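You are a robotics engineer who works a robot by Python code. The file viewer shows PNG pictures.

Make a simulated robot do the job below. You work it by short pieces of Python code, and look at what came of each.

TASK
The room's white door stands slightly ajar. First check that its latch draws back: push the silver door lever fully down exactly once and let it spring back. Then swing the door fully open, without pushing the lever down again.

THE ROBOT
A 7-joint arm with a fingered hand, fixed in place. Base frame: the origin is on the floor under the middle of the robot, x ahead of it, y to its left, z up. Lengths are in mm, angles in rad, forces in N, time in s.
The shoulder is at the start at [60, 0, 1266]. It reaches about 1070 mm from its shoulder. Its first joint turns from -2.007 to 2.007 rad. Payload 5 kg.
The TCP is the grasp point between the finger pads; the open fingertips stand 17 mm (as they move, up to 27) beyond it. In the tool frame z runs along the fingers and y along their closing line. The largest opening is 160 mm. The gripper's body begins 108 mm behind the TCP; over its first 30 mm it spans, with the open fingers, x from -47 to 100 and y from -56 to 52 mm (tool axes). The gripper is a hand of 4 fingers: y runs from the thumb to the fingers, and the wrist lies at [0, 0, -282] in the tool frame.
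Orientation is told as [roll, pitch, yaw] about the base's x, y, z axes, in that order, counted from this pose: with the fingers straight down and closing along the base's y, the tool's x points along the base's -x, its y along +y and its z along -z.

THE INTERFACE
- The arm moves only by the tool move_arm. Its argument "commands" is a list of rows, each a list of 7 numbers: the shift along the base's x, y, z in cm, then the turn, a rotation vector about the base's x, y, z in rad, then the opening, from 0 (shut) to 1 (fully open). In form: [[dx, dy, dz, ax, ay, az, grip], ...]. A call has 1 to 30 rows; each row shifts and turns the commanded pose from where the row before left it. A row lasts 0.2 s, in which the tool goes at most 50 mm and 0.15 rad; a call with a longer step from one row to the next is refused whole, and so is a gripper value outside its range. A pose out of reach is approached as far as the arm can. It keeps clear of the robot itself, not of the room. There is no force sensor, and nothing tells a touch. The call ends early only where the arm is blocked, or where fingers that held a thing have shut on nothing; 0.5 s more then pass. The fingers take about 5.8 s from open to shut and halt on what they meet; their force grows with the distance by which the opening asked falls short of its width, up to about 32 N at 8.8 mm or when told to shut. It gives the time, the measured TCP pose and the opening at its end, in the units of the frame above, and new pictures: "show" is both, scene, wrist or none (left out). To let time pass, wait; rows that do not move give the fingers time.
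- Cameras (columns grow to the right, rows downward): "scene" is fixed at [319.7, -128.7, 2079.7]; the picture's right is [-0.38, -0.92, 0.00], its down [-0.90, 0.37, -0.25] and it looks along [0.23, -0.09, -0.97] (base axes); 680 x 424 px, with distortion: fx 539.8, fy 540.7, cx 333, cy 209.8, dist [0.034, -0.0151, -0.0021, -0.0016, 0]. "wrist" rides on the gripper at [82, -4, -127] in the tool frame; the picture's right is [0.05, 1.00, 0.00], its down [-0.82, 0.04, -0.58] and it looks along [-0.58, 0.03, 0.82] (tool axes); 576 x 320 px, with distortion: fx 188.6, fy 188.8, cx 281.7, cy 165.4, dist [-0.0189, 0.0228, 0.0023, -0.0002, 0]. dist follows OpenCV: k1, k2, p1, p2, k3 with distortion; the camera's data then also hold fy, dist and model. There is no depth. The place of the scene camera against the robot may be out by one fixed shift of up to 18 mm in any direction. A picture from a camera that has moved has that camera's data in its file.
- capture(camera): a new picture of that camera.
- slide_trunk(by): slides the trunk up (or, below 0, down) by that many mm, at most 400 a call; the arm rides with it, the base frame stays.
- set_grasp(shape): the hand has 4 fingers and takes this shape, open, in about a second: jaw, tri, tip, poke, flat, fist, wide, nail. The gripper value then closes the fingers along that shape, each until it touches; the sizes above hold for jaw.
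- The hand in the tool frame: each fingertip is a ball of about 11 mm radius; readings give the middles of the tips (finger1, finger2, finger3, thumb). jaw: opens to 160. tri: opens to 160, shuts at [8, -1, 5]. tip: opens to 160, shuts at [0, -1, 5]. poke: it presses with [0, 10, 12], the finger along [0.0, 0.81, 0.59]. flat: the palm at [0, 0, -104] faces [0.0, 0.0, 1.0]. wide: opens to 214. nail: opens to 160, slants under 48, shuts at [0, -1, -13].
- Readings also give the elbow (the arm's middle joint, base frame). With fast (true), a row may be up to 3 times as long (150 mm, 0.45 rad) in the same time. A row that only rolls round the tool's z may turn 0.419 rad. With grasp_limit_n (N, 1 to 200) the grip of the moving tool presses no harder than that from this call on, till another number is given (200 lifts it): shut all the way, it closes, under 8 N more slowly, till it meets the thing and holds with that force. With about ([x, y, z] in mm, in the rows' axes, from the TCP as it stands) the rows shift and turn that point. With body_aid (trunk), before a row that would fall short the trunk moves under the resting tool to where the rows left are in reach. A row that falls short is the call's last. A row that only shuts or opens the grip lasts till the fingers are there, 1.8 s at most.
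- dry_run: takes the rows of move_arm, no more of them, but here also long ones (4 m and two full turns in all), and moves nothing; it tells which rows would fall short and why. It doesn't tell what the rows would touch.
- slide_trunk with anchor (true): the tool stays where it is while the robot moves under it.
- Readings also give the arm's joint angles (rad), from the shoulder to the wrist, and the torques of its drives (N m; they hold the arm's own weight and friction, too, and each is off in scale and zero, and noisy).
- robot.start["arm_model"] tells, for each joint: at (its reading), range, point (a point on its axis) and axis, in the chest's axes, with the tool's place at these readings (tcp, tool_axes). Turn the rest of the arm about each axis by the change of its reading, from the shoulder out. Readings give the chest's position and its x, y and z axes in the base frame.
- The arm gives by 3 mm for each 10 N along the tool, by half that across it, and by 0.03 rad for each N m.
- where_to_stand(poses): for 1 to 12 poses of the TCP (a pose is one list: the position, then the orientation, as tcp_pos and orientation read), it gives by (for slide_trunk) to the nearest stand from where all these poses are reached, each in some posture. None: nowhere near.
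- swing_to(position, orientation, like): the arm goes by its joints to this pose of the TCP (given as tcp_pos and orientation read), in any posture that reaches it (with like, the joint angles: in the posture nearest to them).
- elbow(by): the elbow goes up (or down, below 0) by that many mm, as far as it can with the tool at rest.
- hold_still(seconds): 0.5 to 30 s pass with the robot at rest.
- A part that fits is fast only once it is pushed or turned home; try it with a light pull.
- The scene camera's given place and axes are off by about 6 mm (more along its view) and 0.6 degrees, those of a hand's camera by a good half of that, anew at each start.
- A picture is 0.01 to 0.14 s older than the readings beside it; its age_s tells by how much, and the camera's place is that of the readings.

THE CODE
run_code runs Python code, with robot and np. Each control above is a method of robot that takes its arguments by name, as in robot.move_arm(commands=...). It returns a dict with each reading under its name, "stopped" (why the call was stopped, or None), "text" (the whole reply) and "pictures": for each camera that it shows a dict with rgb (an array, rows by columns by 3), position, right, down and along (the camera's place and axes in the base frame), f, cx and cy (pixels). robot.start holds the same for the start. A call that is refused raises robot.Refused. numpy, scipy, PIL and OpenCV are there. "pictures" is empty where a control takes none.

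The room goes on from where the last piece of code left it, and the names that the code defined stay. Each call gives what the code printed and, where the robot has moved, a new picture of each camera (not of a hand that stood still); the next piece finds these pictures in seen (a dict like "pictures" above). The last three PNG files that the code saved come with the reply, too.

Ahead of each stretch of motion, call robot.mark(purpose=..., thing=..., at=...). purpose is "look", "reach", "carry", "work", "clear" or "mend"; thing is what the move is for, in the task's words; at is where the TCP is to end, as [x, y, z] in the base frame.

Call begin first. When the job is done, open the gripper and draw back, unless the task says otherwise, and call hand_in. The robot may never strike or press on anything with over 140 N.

Request:
begin()

```text
The code runs in /workdir/runs/start0.
time: 0.0
tcp_pos: [495.1, -226.8, 1234.9]
orientation: [0.001, 0.0, 0.0]
grip_width: 160.2
shape: jaw
fingertips: [[30.1, 90.4, 7.2], [0.7, 90.0, 7.1], [-29.6, 90.6, 7.1], [0.1, -92.1, 3.8]]
joint angles: [0.45, 0.199, -0.033, 1.785, -0.38, 1.368, -2.442]
joint torques: [-1.79, -27.68, 1.18, -14.93, -0.16, 0.16, -0.03]
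elbow: [161.4, -52.9, 1636.2]
trunk travel left (down, up): [-875.0, 115.0]
chest position: [1.3, -0.3, 1266.4]
chest axes: [[1.0, -0.0002, 0.0], [0.0002, 1.0, 0.0], [0.0, 0.0, 1.0]]
at 0 s; pictures: scene, wrist
```

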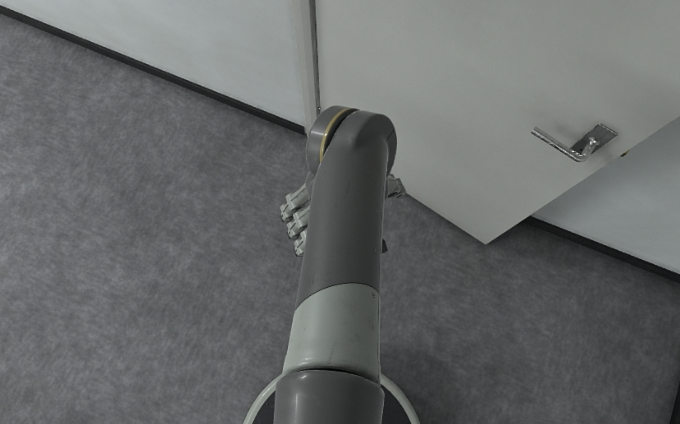

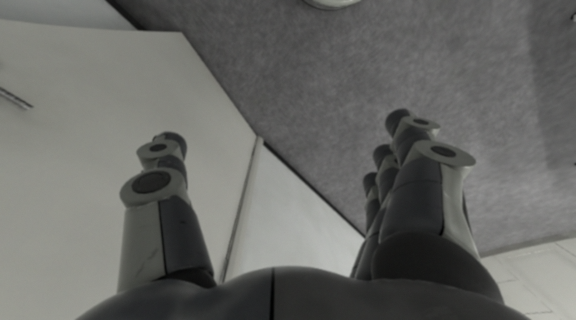

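```python
import cv2, json
from PIL import Image
st=robot.start
for k,v in st.items():
    if k not in('pictures','text'): print(k,v)
for c,p in st['pictures'].items():
    print(c,{k:v for k,v in p.items() if k!='rgb'})
s=st['pictures']['scene']['rgb']; w=st['pictures']['wrist']['rgb']
Image.fromarray(s).resize((1700,1060),Image.LANCZOS).save('s.png')
Image.fromarray(s[95:195,510:660]).resize((1500,1000),Image.BICUBIC).save('s2.png')
Image.fromarray(w).resize((1728,960),Image.LANCZOS).save('w.png')
```

```text
stopped None
time 0.0
tcp_pos [495.1, -226.8, 1234.9]
orientation [0.001, 0.0, 0.0]
grip_width 160.2
shape jaw
fingertips [[30.1, 90.4, 7.2], [0.7, 90.0, 7.1], [-29.6, 90.6, 7.1], [0.1, -92.1, 3.8]]
joint angles [0.45, 0.199, -0.033, 1.785, -0.38, 1.368, -2.442]
joint torques [-1.79, -27.68, 1.18, -14.93, -0.16, 0.16, -0.03]
elbow [161.4, -52.9, 1636.2]
trunk travel left (down, up) [-875.0, 115.0]
chest position [1.3, -0.3, 1266.4]
chest axes [[1.0, -0.0002, 0.0], [0.0002, 1.0, 0.0], [0.0, 0.0, 1.0]]
arm_model {'at': [0.45012, 0.19844, -0.03246, 1.78512, -0.38031, 1.36816, -2.44224], 'range': [[-1.95477, 1.95477], [-0.31416, 2.70526], [-2.56563, 2.56563], [0.03491, 2.56563], [-2.86234, 2.86234], [-2.86234, 2.86234], [-3.00197, 3.00197]], 'point': [[60.0, 0.0, -99.9], [60.0, 0.0, 0.1], [80.5, -10.0, 113.9], [162.9, -51.2, 371.6], [279.1, -112.0, 357.3], [495.8, -226.1, 250.1], [495.8, -226.1, 180.1]], 'axis': [[0.0, 0.0, -1.0], [0.435, 0.9004, 0.0], [0.1775, -0.0858, 0.9804], [0.4634, 0.8862, -0.0064], [0.8106, -0.4267, -0.4011], [0.6629, 0.5572, -0.5002], [0.0, 0.0, -1.0]], 'slides': [False, False, False, False, False, False, False], 'tcp': [495.8, -226.1, -31.6], 'tool_axes': [[-1.0, 0.0003, 0.0], [0.0003, 1.0, 0.0], [0.0, 0.0, -1.0]]}
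scene {'position': array([ 319.7, -128.7, 2079.7]), 'right': array([-0.3803, -0.9248,  0.    ]), 'down': array([-0.8965,  0.3687, -0.2458]), 'along': array([ 0.2273, -0.0935, -0.9693]), 'f': 539.8, 'cx': 333.0, 'cy': 209.8, 'fy': 540.7, 'dist': array([ 0.034 , -0.0151, -0.0021, -0.0016,  0.    ]), 'model': 'radial', 'age_s': 0.102}
wrist {'position': array([ 413.2, -230. , 1362.9]), 'right': array([-5.270e-02,  9.986e-01, -5.000e-04]), 'down': array([0.8151, 0.0433, 0.5775]), 'along': array([ 0.5768,  0.03  , -0.8163]), 'f': 188.6, 'cx': 281.7, 'cy': 165.4, 'fy': 188.8, 'dist': array([-0.0189,  0.0228,  0.0023, -0.0002,  0.    ]), 'model': 'radial', 'age_s': 0.029}
at 0 s; pictures: s.png, s2.png, w.png
```

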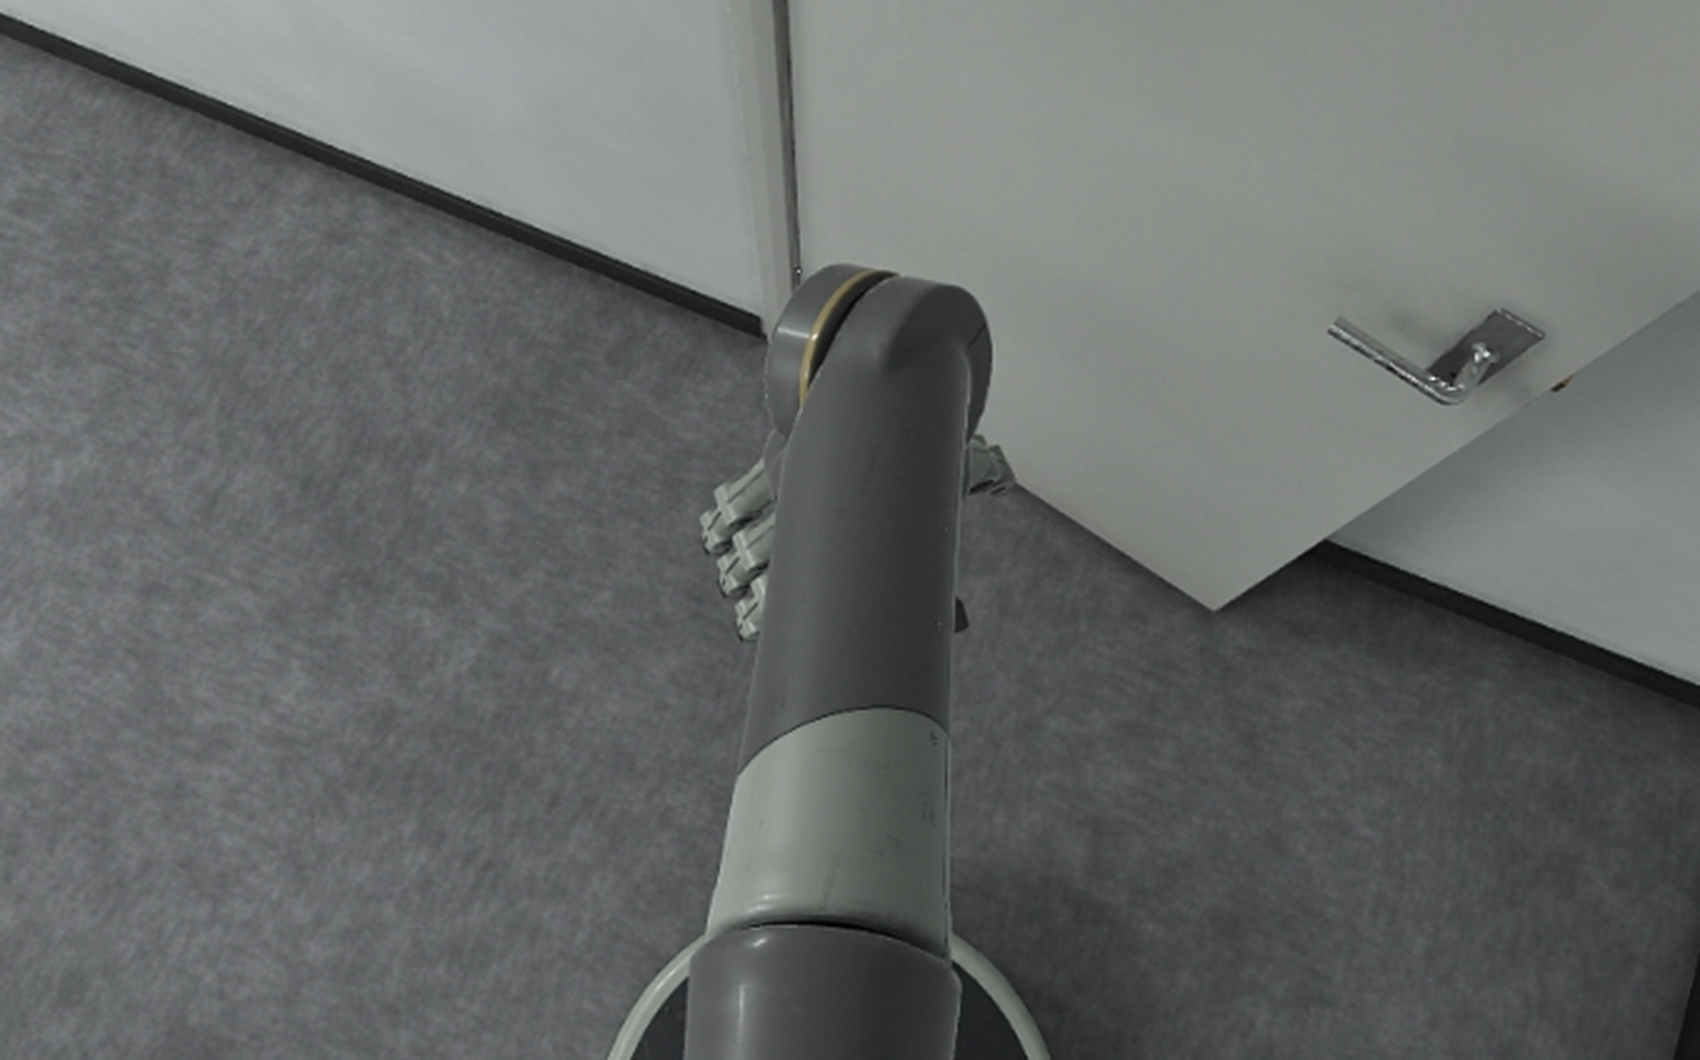

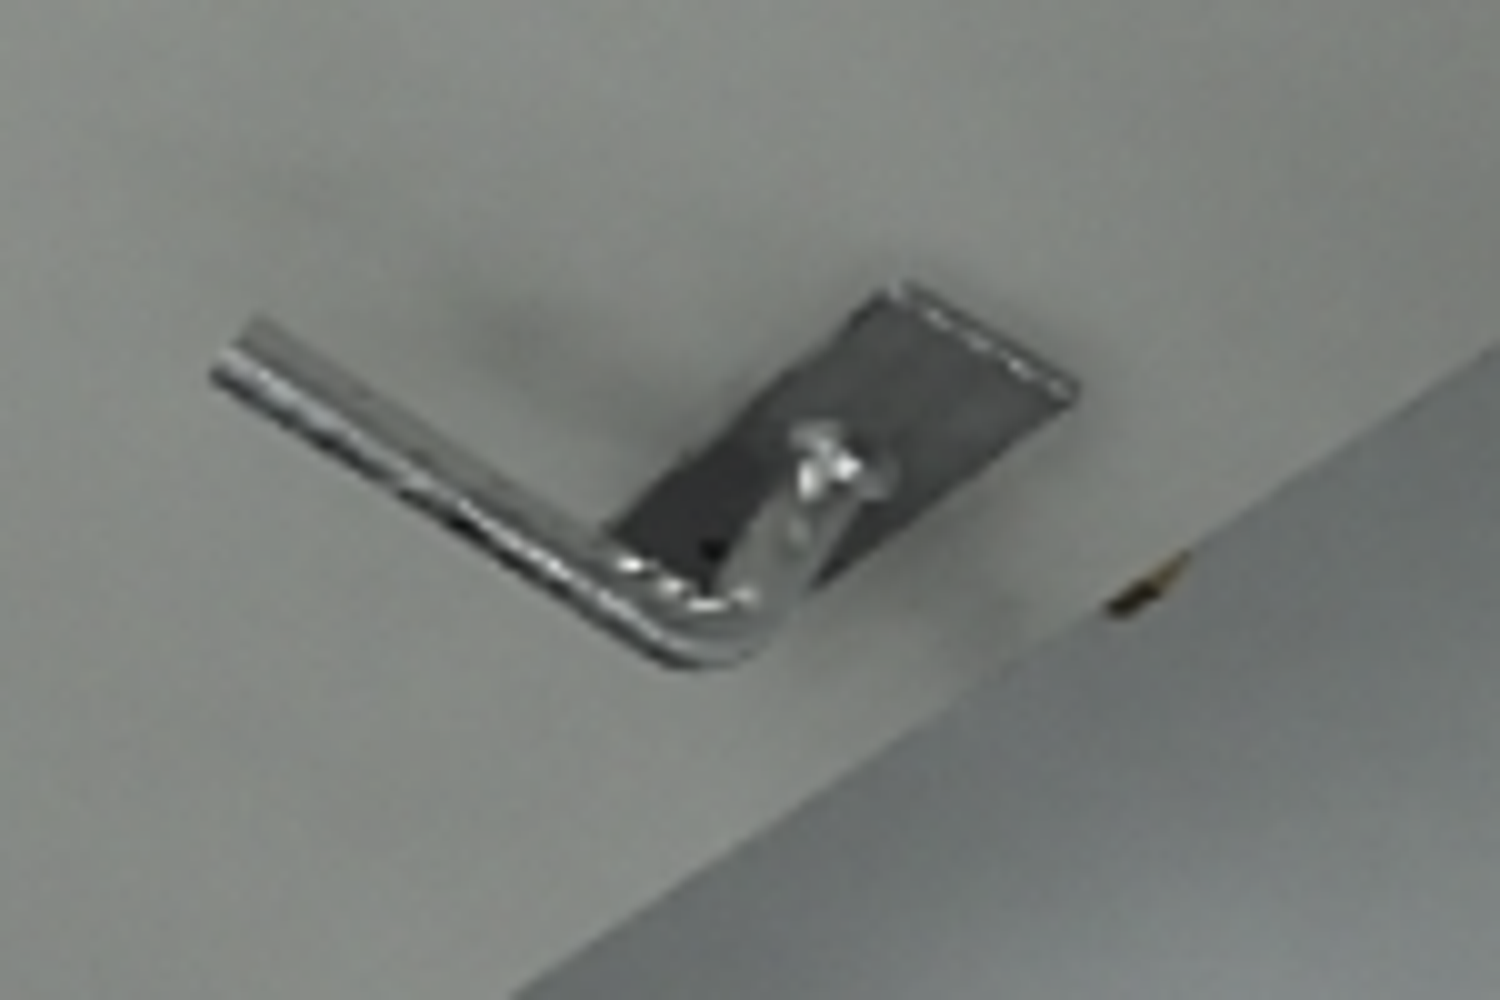

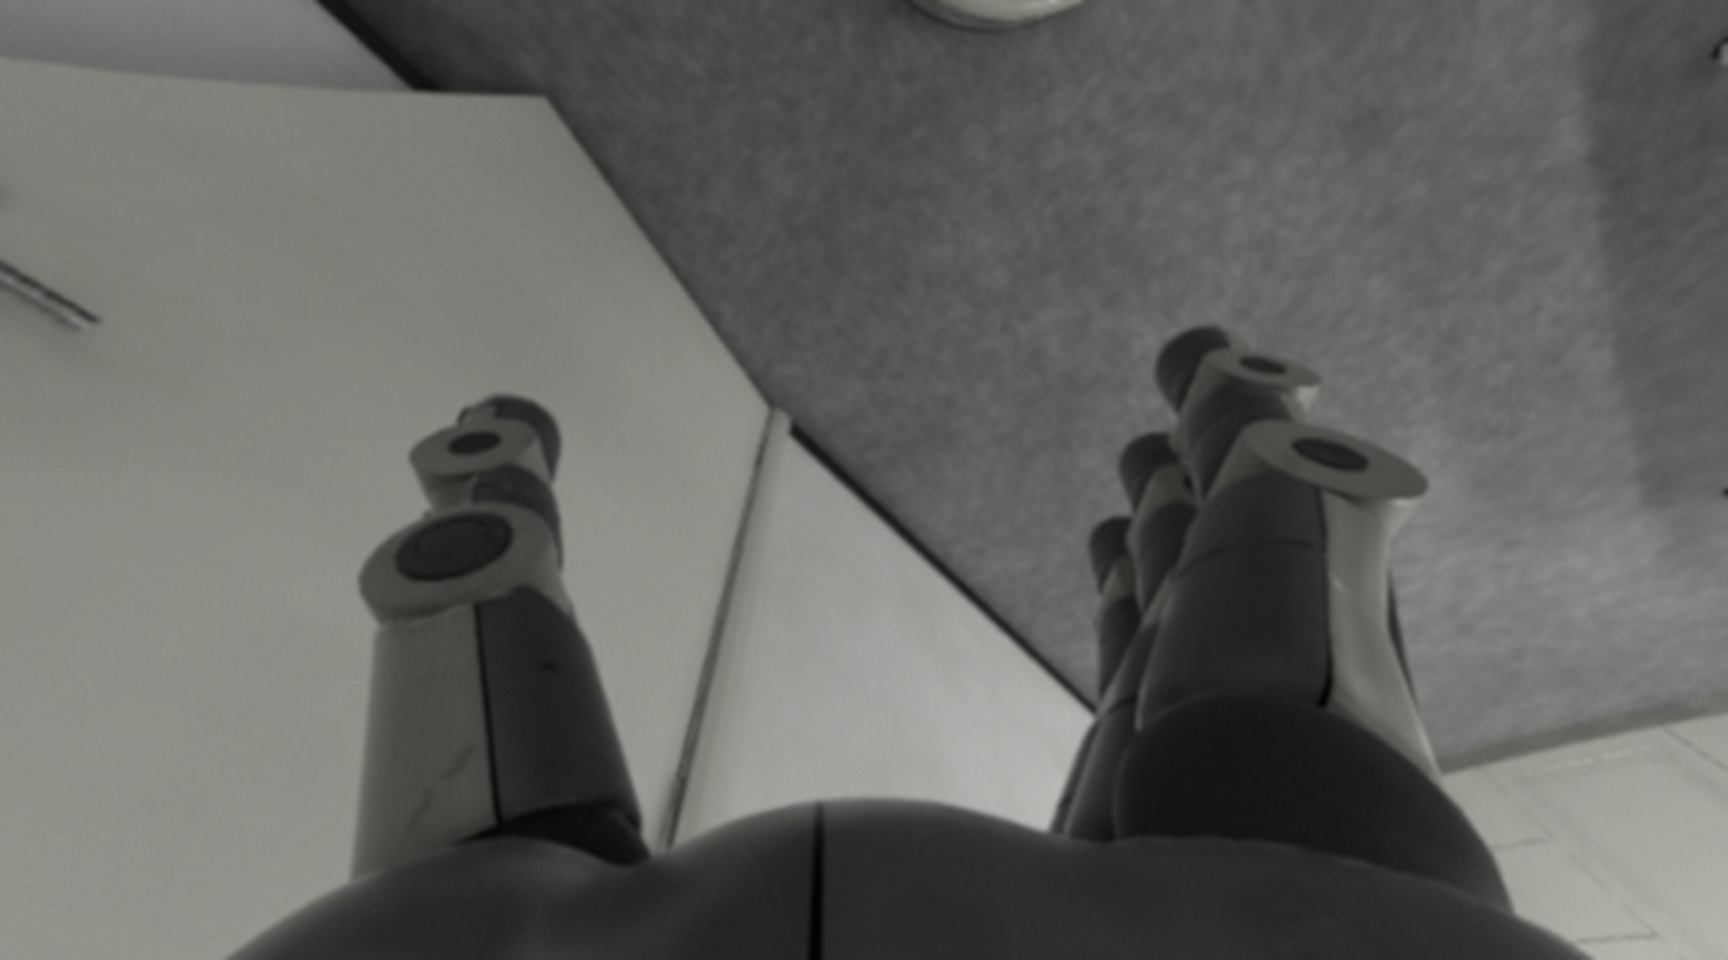

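```python
def K(p): return np.array([[p['f'],0,p['cx']],[0,p['fy'],p['cy']],[0,0,1]])
def Rc(p): return np.array([p['right'],p['down'],p['along']]).T
def ray(p,u,v):
    n=cv2.undistortPoints(np.array([[[u,v]]],float),K(p),np.array(p['dist'],float))[0,0]
    d=Rc(p)@np.array([n[0],n[1],1]); return np.array(p['position'],float),d/np.linalg.norm(d)
def onz(p,u,v,z):
    o,d=ray(p,u,v); return o+d*(z-o[2])/d[2]
def proj(p,X):
    X=np.atleast_2d(np.array(X,float)); Y=(X-p['position'])@Rc(p)
    return cv2.projectPoints(Y,np.zeros(3),np.zeros(3),K(p),np.array(p['dist'],float))[0][:,0]
def tri(*rs):
    A=np.zeros((3,3));b=np.zeros(3)
    for o,d in rs:
        M=np.eye(3)-np.outer(d,d);A+=M;b+=M@o
    X=np.linalg.solve(A,b)
    return X,[float(np.linalg.norm(np.cross(X-o,d))) for o,d in rs]
np.set_printoptions(precision=3,suppress=True)
S0=st['pictures']['scene'];W0=st['pictures']['wrist']
f=lambda x,k:(x+.5)/k-.5
for n,(u,v) in dict(corner=(1214,610),bot=(1020,487),wall1=(0,35),wall2=(760,338),wall3=(1320,560),wall4=(1690,706),hinge=(797,272)).items():
    print(n,onz(S0,f(u,2.5),f(v,2.5),0))
for n,(u,v) in dict(corner=(546,97),hinge=(772,408),wall=(795,425),wall2=(1095,708),wall3=(435,88),wall4=(335,0)).items():
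    print(n,onz(W0,f(u,3),f(v,3),0))
print('tip',tri(ray(S0,510+f(235,10),95+f(348,10)),ray(W0,f(90,3),f(326,3))))
print('corner',tri(ray(S0,f(1214,2.5),f(610,2.5)),ray(W0,f(546,3),f(97,3))))
print('hinge',tri(ray(S0,f(797,2.5),f(272,2.5)),ray(W0,f(760,3),f(460,3))))
```

```text
corner [ 454.531 -827.746    0.   ]
bot [ 751.91  -629.797    0.   ]
wall1 [2151.938  664.482    0.   ]
wall2 [1146.539 -338.58     0.   ]
wall3 [  462.994 -1017.005     0.   ]
wall4 [   46.078 -1429.652     0.   ]
hinge [1231.929 -438.771    0.   ]
corner [ 441.262 -821.409   -0.   ]
hinge [1096.749 -391.91     0.   ]
wall [1144.457 -330.767    0.   ]
wall2 [2354.792  872.139    0.   ]
wall3 [  441.325 -1031.055     0.   ]
wall4 [  329.882 -1153.622     0.   ]
tip (array([ 567.346, -695.465, 1001.195]), [5.997068768614677, 5.997068768614885])
corner (array([ 447.617, -822.4  ,    5.834]), [7.211332010058453, 7.211332010058441])
hinge (array([1160.547, -410.131,  161.894]), [4.45420971285955, 4.454209712859653])
at 0 s; pictures: none, as the robot has not moved
```

```python
from scipy.spatial.transform import Rotation as Ro, Slerp
from scipy.optimize import least_squares
am=st['arm_model']
AT=np.array(am['at']);PT=np.array(am['point']);AX=np.array(am['axis']);RG=np.array(am['range'])
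AX=AX/np.linalg.norm(AX,axis=1)[:,None]
R0=np.diag([-1.,1,-1])
def fk(q,chest=(1.3,-.3,1266.4)):
    R=np.eye(3);t=np.zeros(3);P=[];A=[]
    for i in range(7):
        P.append(R@PT[i]+t+chest);A.append(R@AX[i])
        Ri=Ro.from_rotvec(AX[i]*(q[i]-AT[i])).as_matrix()
        t=t+R@(PT[i]-Ri@PT[i]);R=R@Ri
    return R@np.array(am['tcp'])+t+chest,R@np.array(am['tool_axes']).T,np.array(P),np.array(A)
def Rof(o): return Ro.from_euler('xyz',o).as_matrix()@R0
def oof(R): return Ro.from_matrix(R@R0.T).as_euler('xyz')
def ik(p,R,q0,chest=(1.3,-.3,1266.4),w=3):
    def r(q):
        a,b,_,_=fk(q,chest)
        return np.r_[a-p,300*Ro.from_matrix(b@R.T).as_rotvec(),w*(q-q0)]
    s=least_squares(r,np.clip(q0,RG[:,0]+1e-3,RG[:,1]-1e-3),bounds=(RG[:,0],RG[:,1]))
    return s.x,np.linalg.norm(s.fun[:6])
for z in (990,1000,1010):
  print(z,[ (n,onz(S0,510+f(u,10),95+f(v,10),z).round()) for n,(u,v) in dict(tip=(235,348),bend=(725,655),root=(840,462),latch=(1150,588)).items()])
q0=np.array(st['joint angles'])
ph=np.radians(213.3);d=np.array([np.cos(ph),np.sin(ph),0]);n=np.array([d[1],-d[0],0]);print(d,n)
up=np.array([0,0,1.])
p0=np.array(st['tcp_pos'])
pg=np.array([567,-695,1001.])+d*42+n*110
for sgn in (1,-1):
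    R=np.array([np.cross(sgn*up,-n),sgn*up,-n]).T
    rv=Ro.from_matrix(R@R0.T).as_rotvec()
    for rv_ in (rv,rv*(1-2*np.pi/np.linalg.norm(rv))):
        q=q0.copy()
        for s_ in np.linspace(0,1,21)[1:]:
            q,e=ik(p0+(pg-p0)*s_,Ro.from_rotvec(rv_*s_).as_matrix()@R0,q)
        print(sgn,np.linalg.norm(rv_),q,e,fk(q)[2][3])
        r=robot.dry_run(commands=[[*((pg-p0)/10),*rv_,0.5]]);print(r)
```

```text
990 [('tip', array([ 576., -700.,  990.])), ('bend', array([ 474., -764.,  990.])), ('root', array([ 503., -807.,  990.])), ('latch', array([ 453., -853.,  990.]))]
1000 [('tip', array([ 574., -695., 1000.])), ('bend', array([ 473., -758., 1000.])), ('root', array([ 502., -801., 1000.])), ('latch', array([ 452., -847., 1000.]))]
1010 [('tip', array([ 571., -690., 1010.])), ('bend', array([ 471., -752., 1010.])), ('root', array([ 500., -794., 1010.])), ('latch', array([ 451., -840., 1010.]))]
[-0.836 -0.549  0.   ] [-0.549  0.836  0.   ]
1 2.73356108511661 [ 1.955  2.705  1.883  1.783 -0.346 -0.64  -2.098] 26.73801609173168 [  30.675 -176.242  921.058]
{'stopped': None, 'text': 'would fall short: row 1 (row 1: joint 1, 7 at its end (1 is at the shoulder); short by 247.0 mm and 1.466 rad; another posture of the arm reaches the last pose; with body_aid the robot looks for a place from which the rows are in reach)\nfingertips at the last pose, as now bent (base frame): [[501.0, -615.0, 1090.0], [476.0, -631.0, 1090.0], [451.0, -648.0, 1090.0], [474.0, -629.0, 908.0]]', 'would fall short': 'row 1 (row 1: joint 1, 7 at its end (1 is at the shoulder); short by 247.0 mm and 1.466 rad; another posture of the arm reaches the last pose; with body_aid the robot looks for a place from which the rows are in reach)', 'fingertips at the last pose, as now bent (base frame)':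 [[501.0, -615.0, 1090.0], [476.0, -631.0, 1090.0], [451.0, -648.0, 1090.0], [474.0, -629.0, 908.0]], 'pictures': {}}
1 3.5496242220629752 [ 0.017  1.834 -1.117  1.835 -2.862  1.213 -2.313] 0.05915999178781917 [ 429.7    -42.123 1149.185]
{'stopped': None, 'text': 'would fall short: row 1 (row 1: joint 7 at its end (1 is at the shoulder); short by 318.0 mm and 2.443 rad; another posture of the arm reaches the last pose; with body_aid the robot looks for a place from which the rows are in reach)\nfingertips at the last pose, as now bent (base frame): [[501.0, -615.0, 1090.0], [476.0, -631.0, 1090.0], [451.0, -648.0, 1090.0], [474.0, -629.0, 908.0]]', 'would fall short': 'row 1 (row 1: joint 7 at its end (1 is at the shoulder); short by 318.0 mm and 2.443 rad; another posture of the arm reaches the last pose; with body_aid the robot looks for a place from which the rows are in reach)', 'fingertips at the last pose, as now bent (base frame)': [[501.0, -615.0, 1090.0], [476.0, -631.0, 1090.0], [451.0, -648.0, 1090.0], [474.0, -629.0, 908.0]], 'pictures': {}}
-1 1.652985145802503 [-0.135  2.239 -1.374  1.835 -2.702  0.903  1.353] 0.019604141047278714 [ 362.783    1.336 1020.861]
{'stopped': None, 'text': 'every row is in reach\nfingertips at the last pose, as now bent (base frame): [[451.0, -648.0, 910.0], [476.0, -631.0, 910.0], [501.0, -615.0, 910.0], [474.0, -629.0, 1092.0]]', 'every row is in reach': '', 'fingertips at the last pose, as now bent (base frame)': [[451.0, -648.0, 910.0], [476.0, -631.0, 910.0], [501.0, -615.0, 910.0], [474.0, -629.0, 1092.0]], 'pictures': {}}
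-1 4.630200161377084 [ 1.955  2.705  1.882  1.782  2.464  0.64  -2.424] 26.732422720632197 [  30.694 -176.221  921.046]
{'stopped': None, 'text': 'would fall short: row 1 (row 1: joint 6, 7 at its end (1 is at the shoulder); short by 342.0 mm and 3.403 rad; another posture of the arm reaches the last pose; with body_aid the robot looks for a place from which the rows are in reach)\nfingertips at the last pose, as now bent (base frame): [[451.0, -648.0, 910.0], [476.0, -631.0, 910.0], [501.0, -615.0, 910.0], [474.0, -629.0, 1092.0]]', 'would fall short': 'row 1 (row 1: joint 6, 7 at its end (1 is at the shoulder); short by 342.0 mm and 3.403 rad; another posture of the arm reaches the last pose; with body_aid the robot looks for a place from which the rows are in reach)', 'fingertips at the last pose, as now bent (base frame)': [[451.0, -648.0, 910.0], [476.0, -631.0, 910.0], [501.0, -615.0, 910.0], [474.0, -629.0, 1092.0]], 'pictures': {}}
at 0 s; pictures: scene, wrist
```

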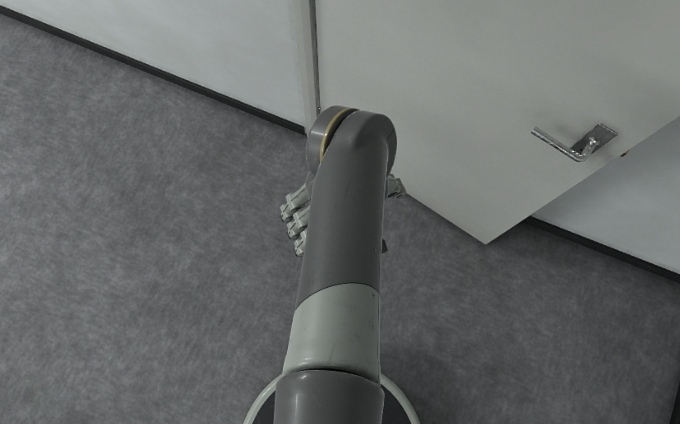

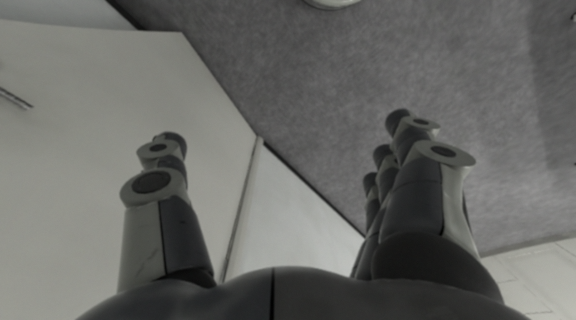

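```python
cmd=dict(p=p0.copy(),R=Rof(st['orientation']),g=1.0)
def rows_of(poses,c=None):
    c=c or cmd;p,R=c['p'],c['R'];out=[]
    for P,Q,g in poses:
        out.append([*map(float,(P-p)/10),*map(float,Ro.from_matrix(Q@R.T).as_rotvec()),float(g)]);p,R=P,Q
    return out
log=[]
def show(r):
    for k in ('stopped','time','tcp_pos','orientation','grip_width','fingertips','joint angles','joint torques','elbow','chest position'): print(k,r.get(k))
def go(poses,**kw):
    r=robot.move_arm(commands=rows_of(poses),**kw)
    cmd.update(p=poses[-1][0].copy(),R=poses[-1][1].copy(),g=poses[-1][2])
    log.append((dict(cmd),r));show(r)
    print('err',np.array(r['tcp_pos'])-cmd['p'],Ro.from_matrix(Rof(r['orientation'])@cmd['R'].T).as_rotvec())
    return r
def ease(N,a=.25):
    t=(np.arange(N)+.5)/N;v=np.minimum(1,np.minimum(t,1-t)/a);return np.cumsum(v)/v.sum()
def line(P,Q,g,N,c=None):
    c=c or cmd;rv=Ro.from_matrix(Q@c['R'].T).as_rotvec()
    return [(c['p']+(P-c['p'])*s,Ro.from_rotvec(rv*s).as_matrix()@c['R'],c['g']+(g-c['g'])*(i+1)/N) for i,s in enumerate(ease(N))]
ph=np.radians(212.8);d=np.array([np.cos(ph),np.sin(ph),0]);n=np.array([d[1],-d[0],0])
Rg=np.array([np.cross(-up,-n),-up,-n]).T
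pg=np.array([569,-695,1001.])+d*35+n*100
ps=line(pg,Rg,0.36,22)
print(robot.dry_run(commands=rows_of(ps))['text'])
```

```text
would fall short: row 15, 16, 17, 18, 19, 20, 21 (row 15: joint 5 at its end (1 is at the shoulder); short by 25.0 mm and 0.087 rad; another posture of the arm reaches the last pose; with body_aid the robot looks for a place from which the rows are in reach)
fingertips at the last pose, as now bent (base frame): [[464.0, -652.0, 911.0], [489.0, -635.0, 911.0], [515.0, -619.0, 911.0], [488.0, -633.0, 1093.0]]
at 0 s; pictures: scene, wrist
```

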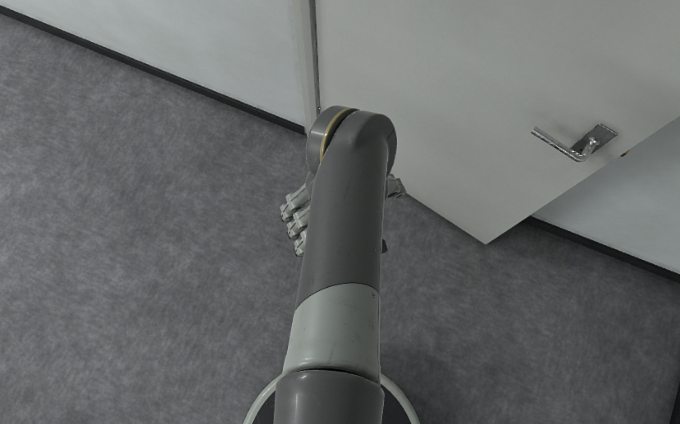

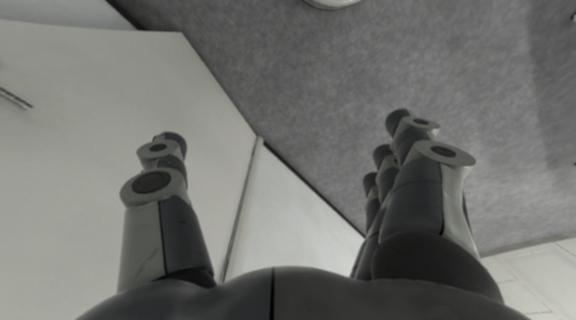

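```python
H=np.array([1100.,-398,0])
def dn(phi):
    a=np.radians(phi);d=np.array([np.cos(a),np.sin(a),0]);return d,np.array([d[1],-d[0],0])
for sgn in (1,-1):
  R=np.array([np.cross(sgn*up,-n),sgn*up,-n]).T
  for j7 in (-2,0,2):
    q,e=ik(pg,R,np.array([.95,1.2,0,1.7,0.3,-1.1,j7]),w=1)
    q,e=ik(pg,R,np.r_[.95,1.2,0,1.7,0.3,-1.1,q[6]],w=1)
    print(sgn,q,round(e,2),fk(q)[2][3])
    if e<1:
        g=pg-n*100
        for a in (0,10,20,30,40,50):
            Z=Ro.from_rotvec([0,0,-np.radians(a)]).as_matrix()
            q,e=ik(H+Z@(g-H),Z@R,q);print('    ',a,q,round(e,2),fk(q)[2][3].round())
```

```text
1 [ 1.351  1.248  0.428  1.801  0.296 -1.638  0.118] 0.01 [ 159.846 -365.849 1355.281]
     0 [ 1.243  1.318  0.373  1.453  0.225 -1.339  0.078] 0.03 [ 198. -359. 1328.]
     10 [ 1.309  1.296  0.537  1.801  0.587 -1.807  0.049] 0.04 [ 180. -364. 1339.]
     20 [ 1.423  1.514  0.826  1.996  0.932 -2.445  0.116] 0.07 [ 147. -380. 1262.]
     30 [ 0.72   1.222  0.426  2.033  1.947 -2.529  0.838] 0.12 [ 355. -236. 1365.]
     40 [ 0.371  1.216  0.387  1.909  2.423 -2.493  0.895] 0.03 [ 417. -123. 1367.]
     50 [ 0.086  1.255  0.333  1.633  2.832 -2.541  0.845] 0.04 [ 440.  -20. 1351.]
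1 [ 1.058  1.173  0.102  1.801  0.488 -1.678  0.417] 0.0 [ 247.186 -322.366 1380.259]
     0 [ 1.002  1.269  0.041  1.453  0.394 -1.36   0.341] 0.03 [ 268. -321. 1344.]
     10 [ 0.971  1.179  0.157  1.801  0.798 -1.742  0.353] 0.04 [ 277. -304. 1378.]
     20 [ 0.813  1.159  0.222  1.996  1.326 -2.089  0.547] 0.05 [ 322. -263. 1386.]
     30 [ 0.504  1.155  0.217  2.033  1.884 -2.203  0.723] 0.04 [ 389. -171. 1388.]
     40 [ 0.234  1.174  0.244  1.909  2.351 -2.251  0.735] 0.03 [ 425.  -77. 1381.]
     50 [-0.008  1.23   0.217  1.633  2.78  -2.366  0.687] 0.04 [ 439.   11. 1360.]
1 [ 0.883  1.172 -0.092  1.801  0.586 -1.671  0.576] 0.0 [ 294.52  -289.833 1380.526]
     0 [ 0.861  1.277 -0.151  1.453  0.483 -1.351  0.484] 0.03 [ 305. -294. 1341.]
     10 [ 0.775  1.17  -0.059  1.801  0.884 -1.667  0.491] 0.03 [ 325. -262. 1381.]
     20 [ 0.599  1.136  0.01   1.996  1.367 -1.909  0.602] 0.04 [ 365. -207. 1394.]
     30 [ 0.355  1.135  0.072  2.033  1.867 -2.012  0.668] 0.03 [ 407. -125. 1394.]
     40 [ 0.129  1.155  0.134  1.909  2.327 -2.096  0.641] 0.03 [ 429.  -43. 1387.]
     50 [-0.081  1.218  0.127  1.633  2.764 -2.253  0.587] 0.04 [ 436.   35. 1363.]
-1 [ 0.954  1.169 -0.014  1.801  0.547 -1.676 -2.628] 0.0 [ 275.792 -303.539 1381.656]
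     0 [ 0.917  1.271 -0.074  1.453  0.448 -1.356 -2.715] 0.03 [ 291. -305. 1343.]
     10 [ 0.853  1.169  0.027  1.801  0.852 -1.7   -2.704] 0.03 [ 306. -279. 1382.]
     20 [ 0.682  1.14   0.092  1.996  1.353 -1.98  -2.559] 0.04 [ 349. -229. 1393.]
     30 [ 0.416  1.14   0.132  2.033  1.872 -2.089 -2.452] 0.03 [ 400. -144. 1392.]
     40 [ 0.173  1.162  0.18   1.909  2.335 -2.159 -2.463] 0.03 [ 427.  -57. 1385.]
     50 [-0.05   1.222  0.165  1.633  2.769 -2.299 -2.514] 0.04 [ 437.   25. 1362.]
-1 [ 0.78   1.186 -0.206  1.801  0.639 -1.658 -2.476] 0.0 [ 320.761 -268.531 1375.842]
     0 [ 0.78   1.293 -0.262  1.453  0.532 -1.338 -2.577] 0.03 [ 326. -276. 1336.]
     10 [ 0.665  1.182 -0.182  1.801  0.925 -1.614 -2.578] 0.03 [ 350. -236. 1377.]
     20 [ 0.483  1.141 -0.105  1.996  1.384 -1.807 -2.516] 0.03 [ 385. -175. 1392.]
     30 [ 0.264  1.132 -0.016  2.033  1.863 -1.903 -2.503] 0.03 [ 415.  -97. 1395.]
     40 [ 0.061  1.149  0.064  1.909  2.321 -2.005 -2.556] 0.03 [ 430.  -20. 1389.]
     50 [-0.129  1.214  0.068  1.633  2.761 -2.186 -2.615] 0.04 [ 434.   51. 1365.]
-1 [ 1.555  1.368  0.663  1.801  0.132 -1.561  3.002] 0.01 [  91.564 -385.08  1313.907]
     0 [ 1.416  1.411  0.624  1.453  0.081 -1.289  2.995] 0.02 [ 144. -379. 1297.]
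     10 [ 1.527  1.465  0.793  1.801  0.378 -1.779  2.909] 0.04 [ 106. -386. 1280.]
     20 [ 1.624  1.781  1.022  1.996  0.536 -2.34   2.843] 0.05 [  75. -376. 1166.]
     30 [ 1.608  2.29   1.229  2.033  0.431 -2.809  2.74 ] 0.04 [  88. -284. 1002.]
     40 [ 1.333  2.705  1.537  1.922  0.004 -2.862  2.517] 11.81 [ 138. -149.  915.]
     50 [ 0.31   2.705  2.566  1.508 -0.25  -2.862  2.498] 78.59 [252. -39. 930.]
at 0 s; pictures: none, as the robot has not moved
```

```python
Rg=np.array([np.cross(up,-n),up,-n]).T
pg=np.array([569,-695,1001.])+d*45+n*110
q1,e=ik(pg,Rg,np.array([.95,1.17,0,1.8,.55,-1.67,.5]));print(q1,e)
mind=1e9
for s_ in np.linspace(0,1,11):
    p,R,P,A=fk(q0+(q1-q0)*s_);u=(pg-p0)/np.linalg.norm(pg-p0)
    mind=min(mind,(p-H)@n)
    print(round(s_,1),p.round(),round((p-H)@n),round(np.linalg.norm(np.cross(p-p0,u))))
if mind>150:
    robot.mark(purpose='reach',thing='silver door lever',at=[float(x) for x in pg])
    r=robot.swing_to(position=[float(x) for x in pg],orientation=[float(x) for x in oof(Rg)],like=[float(x) for x in q1])
    show(r);cmd.update(p=pg.copy(),R=Rg.copy());log.append((dict(cmd),r))
```

```text
[ 0.978  1.162 -0.009  1.833  0.538 -1.709  0.528] 0.003329387857355047
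0.0 [ 497. -227. 1235.] 471 2
0.1 [ 538. -283. 1188.] 401 48
0.2 [ 573. -339. 1146.] 335 87
0.3 [ 599. -394. 1110.] 275 116
0.4 [ 613. -449. 1081.] 221 133
0.5 [ 614. -501. 1058.] 176 136
0.6 [ 603. -548. 1040.] 143 127
0.7 [ 579. -587. 1027.] 123 105
0.8 [ 547. -614. 1017.] 118 75
0.9 [ 510. -628. 1009.] 127 39
1.0 [ 472. -627. 1001.] 148 0
at 0 s; pictures: none, as the robot has not moved
```

```python
tip0=np.array([569,-695,1001.])
pg=tip0+d*45+n*140
q1,e=ik(pg,Rg,np.array([.9,1.17,-.05,1.8,.55,-1.67,.5]));print(q1,e)
cor=np.array([[x,y,17] for x in(-50,50) for y in (-106,101)]+[[110,0,-108]])
mind=1e9
for s_ in np.linspace(0,1,21):
    p,R,P,A=fk(q0+(q1-q0)*s_)
    mind=min(mind,((p+cor@R.T-tip0)@n).min())
print(mind)
if mind>50:
    robot.mark(purpose='reach',thing='silver door lever',at=[float(x) for x in pg])
    r=robot.swing_to(position=[float(x) for x in pg],orientation=[float(x) for x in oof(Rg)],like=[float(x) for x in q1])
    show(r);cmd.update(p=pg.copy(),R=Rg.copy());log.append((dict(cmd),r))
```

```text
[ 0.964  1.146 -0.023  1.922  0.591 -1.807  0.584] 0.012136638627601793
42.0272824042835
at 0 s; pictures: none, as the robot has not moved
```

```python
robot.mark(purpose='reach',thing='silver door lever',at=[float(x) for x in pg])
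r=robot.swing_to(position=[float(x) for x in pg],orientation=[float(x) for x in oof(Rg)],like=[float(x) for x in q1])
show(r);cmd.update(p=pg.copy(),R=Rg.copy());log.append((dict(cmd),r));print(pg,oof(Rg))
```

```text
stopped None
time 6.2
tcp_pos [456.2, -601.8, 999.5]
orientation [1.572, -0.002, -2.565]
grip_width 160.2
fingertips [[29.5, 90.9, 5.5], [-0.8, 90.1, 6.5], [-29.6, 89.8, 6.7], [0.1, -92.1, 3.8]]
joint angles [0.96, 1.145, -0.024, 1.92, 0.59, -1.805, 0.583]
joint torques [-1.67, -39.74, 0.98, -4.92, -0.12, -1.15, 0.01]
elbow [270.6, -305.0, 1388.3]
chest position [-1.0, -0.5, 1264.9]
[ 455.335 -601.698 1001.   ] [ 1.571  0.    -2.569]
at 6 s; pictures: scene, wrist
```

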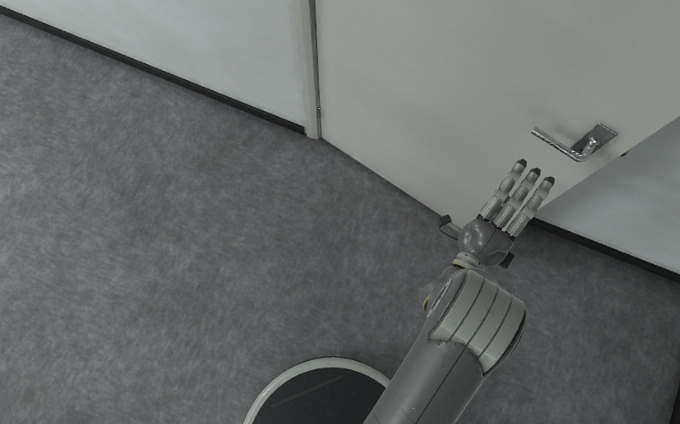

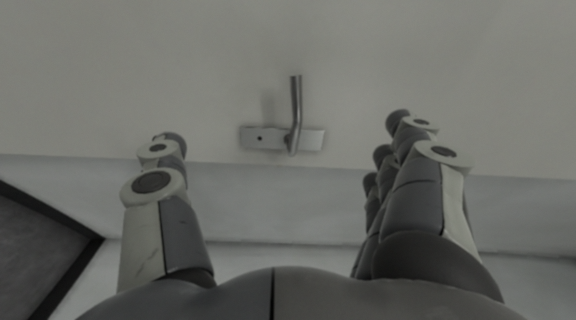

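```python
S1=seen['scene'];W1=seen['wrist'];r1=r
def crop(p,x0,y0,x1,y1,k,name,pts=None,gam=1):
    im=cv2.resize(p['rgb'][y0:y1,x0:x1],None,fx=k,fy=k,interpolation=cv2.INTER_CUBIC)
    if gam!=1: im=np.clip(im.astype(float)*gam,0,255).astype(np.uint8)
    im=np.ascontiguousarray(im)
    if pts is not None:
        for u,v in proj(p,pts):
            if abs(u)<5000 and abs(v)<5000: cv2.circle(im,(int((u-x0+.5)*k),int((v-y0+.5)*k)),3,(255,0,0),-1)
    Image.fromarray(im).save(name)
def tips(r): return np.array(r['tcp_pos'])+np.array(r['fingertips'])@Rof(r['orientation']).T
crop(W1,220,60,340,180,9,'a.png',[tip0],1.4)
crop(S1,490,110,650,220,9,'b.png',np.r_[tips(r),[tip0]],1.4)
crop(S1,280,80,460,230,7,'c.png',None,1.4)
print({k:v for k,v in W1.items() if k!='rgb'},S1['position'])
```

```text
{'position': array([ 454.9, -449.7,  996.6]), 'right': array([0.044, 0.03 , 0.999]), 'down': array([-0.998,  0.041,  0.043]), 'along': array([-0.04 , -0.999,  0.032]), 'f': 188.6, 'cx': 281.7, 'cy': 165.4, 'fy': 188.8, 'dist': array([-0.019,  0.023,  0.002, -0.   ,  0.   ]), 'model': 'radial', 'age_s': 0.035} [ 319.7 -128.7 2079.7]
at 6 s; pictures: a.png, b.png, c.png
```

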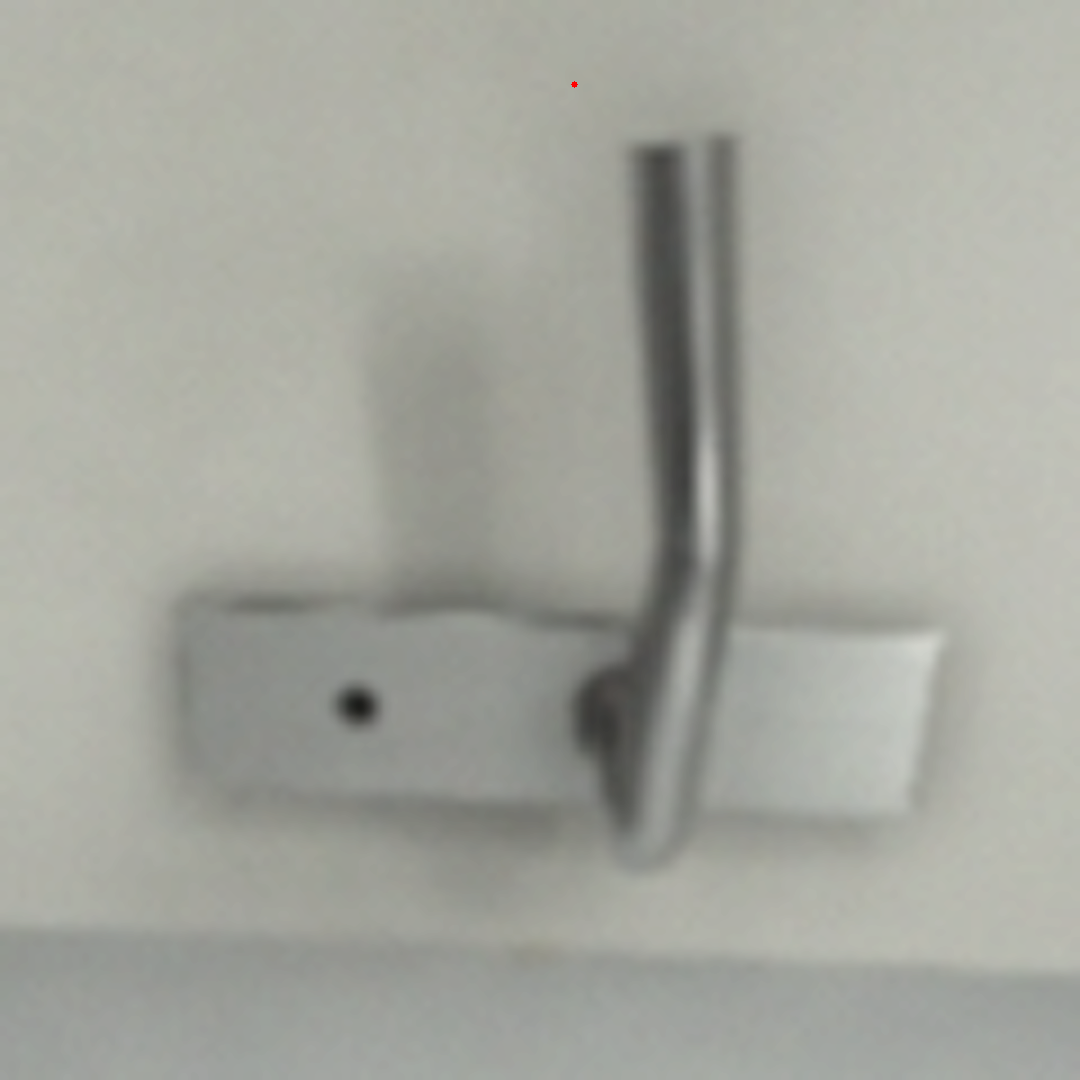

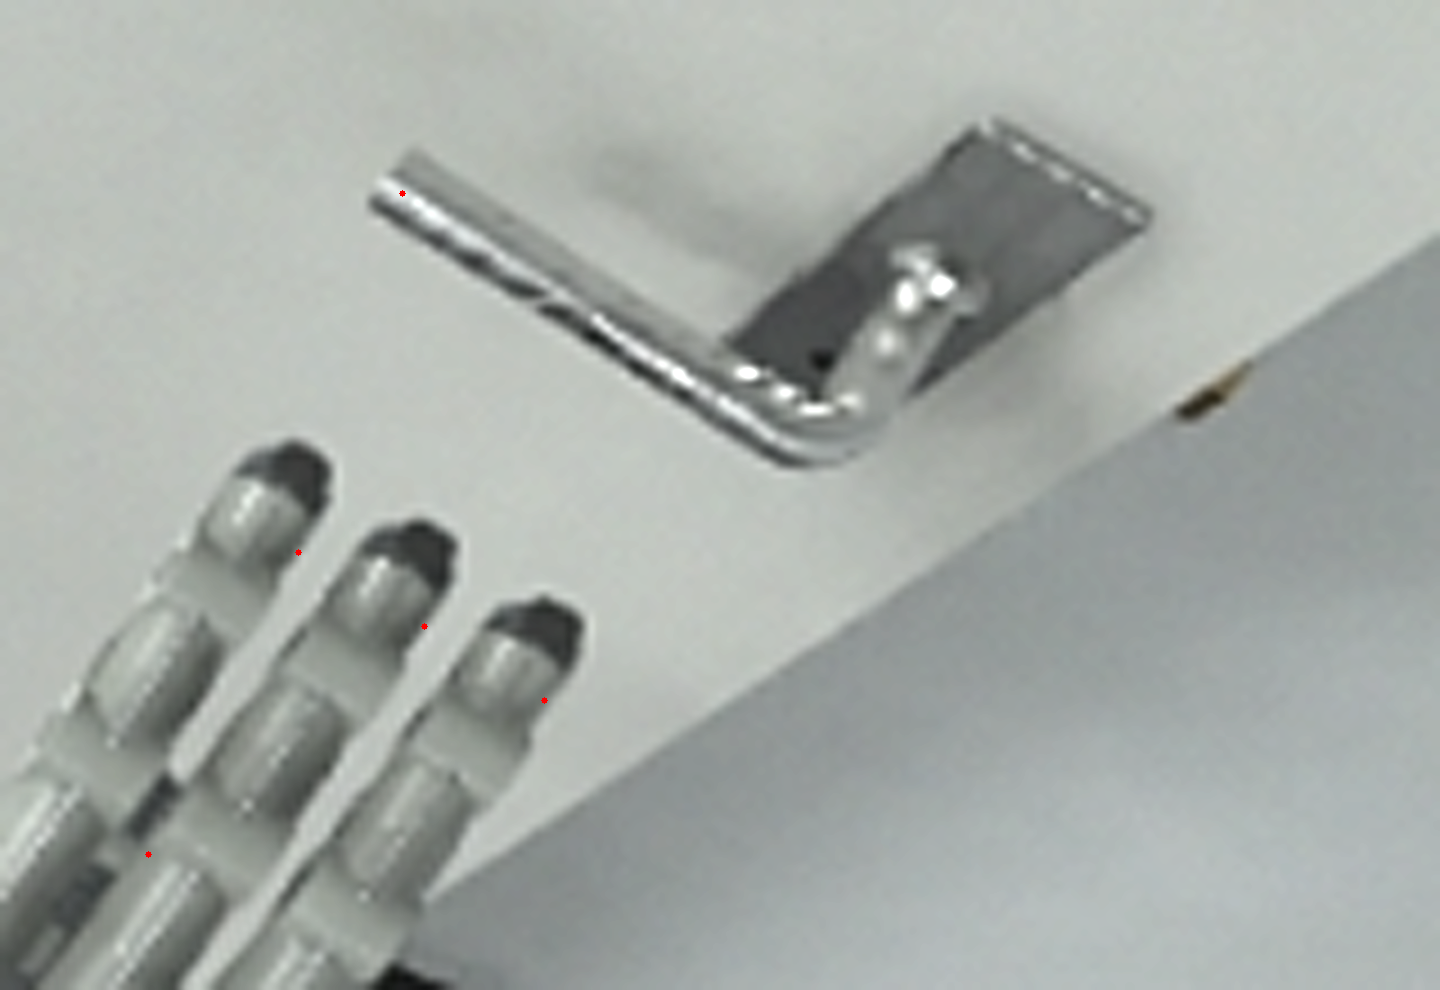

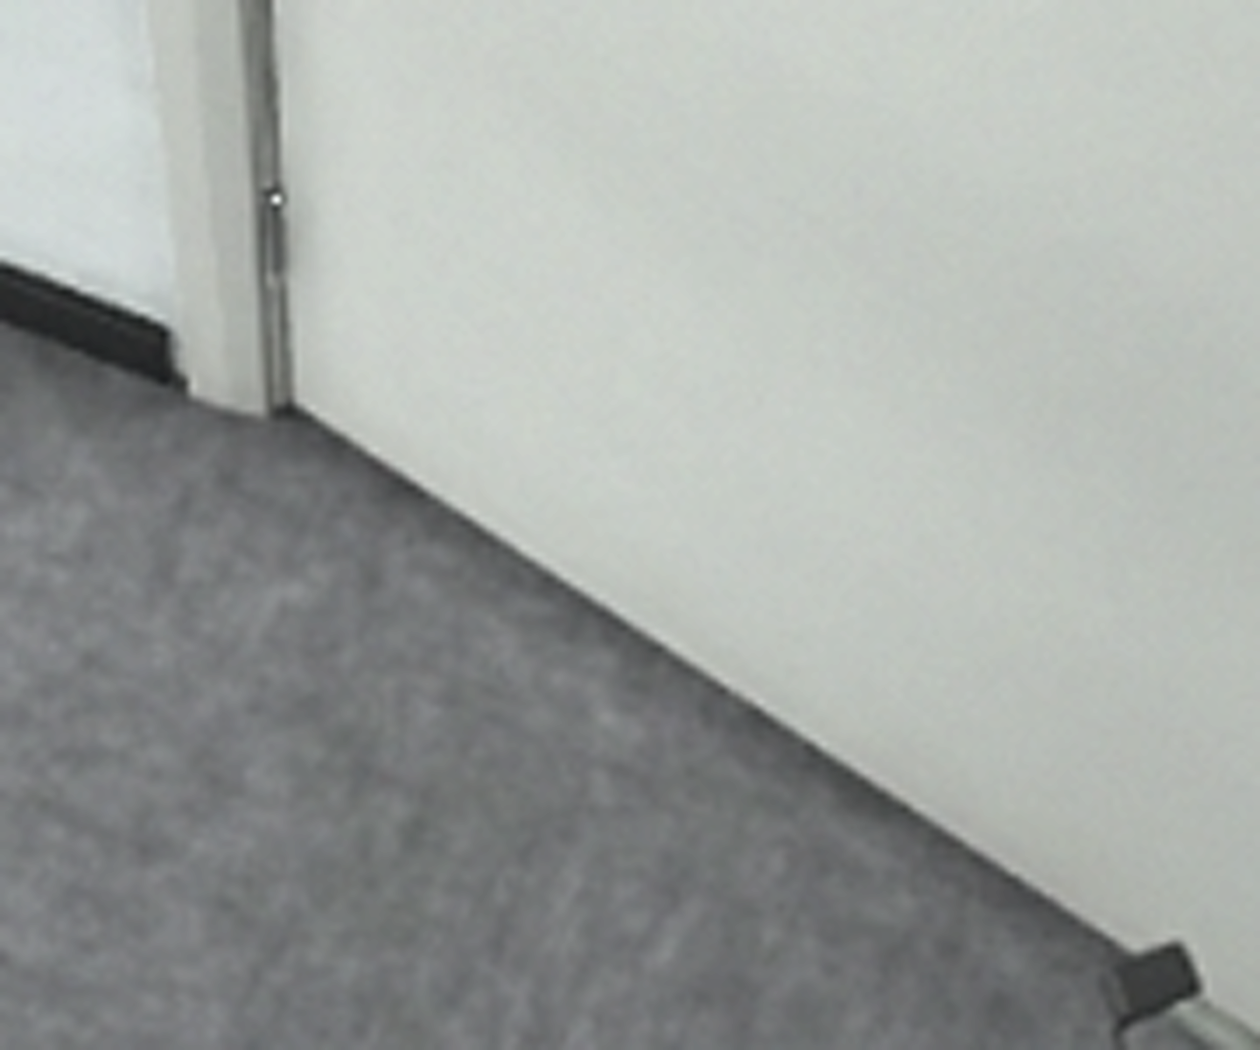

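```python
def cp(x0,y0,k): return lambda u,v:(x0+f(u,k),y0+f(v,k))
cb=cp(490,110,9);ca=cp(220,60,9);cc=cp(280,80,7);cw=cp(0,0,3);cs=cp(0,0,2.5)
obs={'tip':[(S1,cb(390,178)),(W1,ca(683,142)),(W0,cw(90,326))],
'key':[(S1,cb(822,358)),(W1,ca(357,705))],
'pl':[(S1,cb(975,128)),(W1,ca(945,632))],
'pr':[(S1,cb(1145,228)),(W1,ca(910,815))],
'root':[(S1,cb(935,285)),(W1,ca(620,715))],
'corner':[(S0,cs(1214,610)),(W0,cw(546,97))],
'hb':[(S1,cc(293,403)),(W0,cw(770,406))]}
known=[(S1,cb(*uv),X) for uv,X in zip([(283,487),(409,566),(536,646)],tips(r1))]+[(W0,cw(*uv),X) for uv,X in zip([(1195,368),(1152,466),(1115,543),(515,440)],tips(st))]
def fix(p,x):
    p=dict(p);R=Rc(p);U,_,V=np.linalg.svd(R);R=U@V
    c=x[:6] if p['f']>300 else x[6:12]
    p['position']=p['position']+R@c[:3];R=R@Ro.from_rotvec(c[3:]).as_matrix()
    p['right'],p['down'],p['along']=R.T;return p
def solve():
    names=list(obs)
    def res(x):
        o=[x[:3]/12,x[3:6]/.008,x[6:9]/3,x[9:12]/.005]
        P={nm:x[12+3*i:15+3*i] for i,nm in enumerate(names)}
        for nm in names:
            for p,uv in obs[nm]: o.append((proj(fix(p,x),P[nm])[0]-uv)/.6)
        for p,uv,X in known: o.append((proj(fix(p,x),X)[0]-uv)/(1.2 if p['f']>300 else 2.5))
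        o.append([(P['corner'][2]-8)/4,(P['hb'][2]-8)/4,(P['pl'][2]-P['pr'][2])/.5])
        dd=(P['corner']-P['hb']);dd[2]=0;dd/=np.linalg.norm(dd);nn=np.array([dd[1],-dd[0],0])
        o.append([((P[k]-P['corner'])@nn-7)/2.5 for k in('key','pl','pr')])
        return np.concatenate(o)
    x0=np.r_[np.zeros(12),np.concatenate([tri(*[ray(p,*uv) for p,uv in obs[nm]])[0] for nm in names])]
    s=least_squares(res,x0,x_scale='jac');print('cost',s.cost,len(s.fun)-len(x0),s.x[:12]);print(s.fun.round(1))
    return s.x[:12],{nm:s.x[12+3*i:15+3*i] for i,nm in enumerate(names)}
CX,P=solve()
dd=P['corner']-P['hb'];dd[2]=0;Wd=np.linalg.norm(dd);dd/=Wd;nn=np.array([dd[1],-dd[0],0]);print(Wd,np.degrees(np.arctan2(dd[1],dd[0]))%360)
for k,v in P.items(): print(k,v.round(1),round((v-P['hb'])@dd,1),round((v-P['hb'])@nn,1))
```

```text
cost 4.050219703634014 29 [ 5.389 10.089  4.759 -0.002 -0.001 -0.002  0.166  1.905 -3.655 -0.001
 -0.001  0.   ]
[ 0.4  0.8  0.4 -0.3 -0.1 -0.2  0.1  0.6 -1.2 -0.2 -0.2  0.1  0.5  0.4
  0.1 -0.3  0.1 -0.   0.3  0.6  0.1 -0.6 -0.2 -0.2  0.1  0.3 -0.2 -0.3
 -0.1  0.4 -0.3 -0.6 -0.1  0.6 -0.1 -0.1 -0.3 -0.1 -0.  -0.  -0.  -0.
  0.2  0.7  0.2  0.3 -0.4 -0.3 -0.  -0.   0.1 -0.3  0.7  0.1 -0.7  0.3
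 -0.1 -0.  -0.1  0.  -0.1 -0.1]
774.7066878259304 213.14121723842445
tip [ 556.2 -682.5 1016.2] 602.2 53.5
key [ 487.2 -783.   965.1] 714.9 7.1
pl [ 504.5 -772.1 1078.4] 694.4 6.8
pr [ 470.1 -794.5 1078.4] 735.5 6.8
root [ 486.5 -784.6 1017.1] 716.3 6.1
corner [ 441.  -821.6    7.6] 774.7 0.0
hb [1089.6 -398.1    8. ] 0.0 0.0
at 6 s; pictures: none, as the robot has not moved
```

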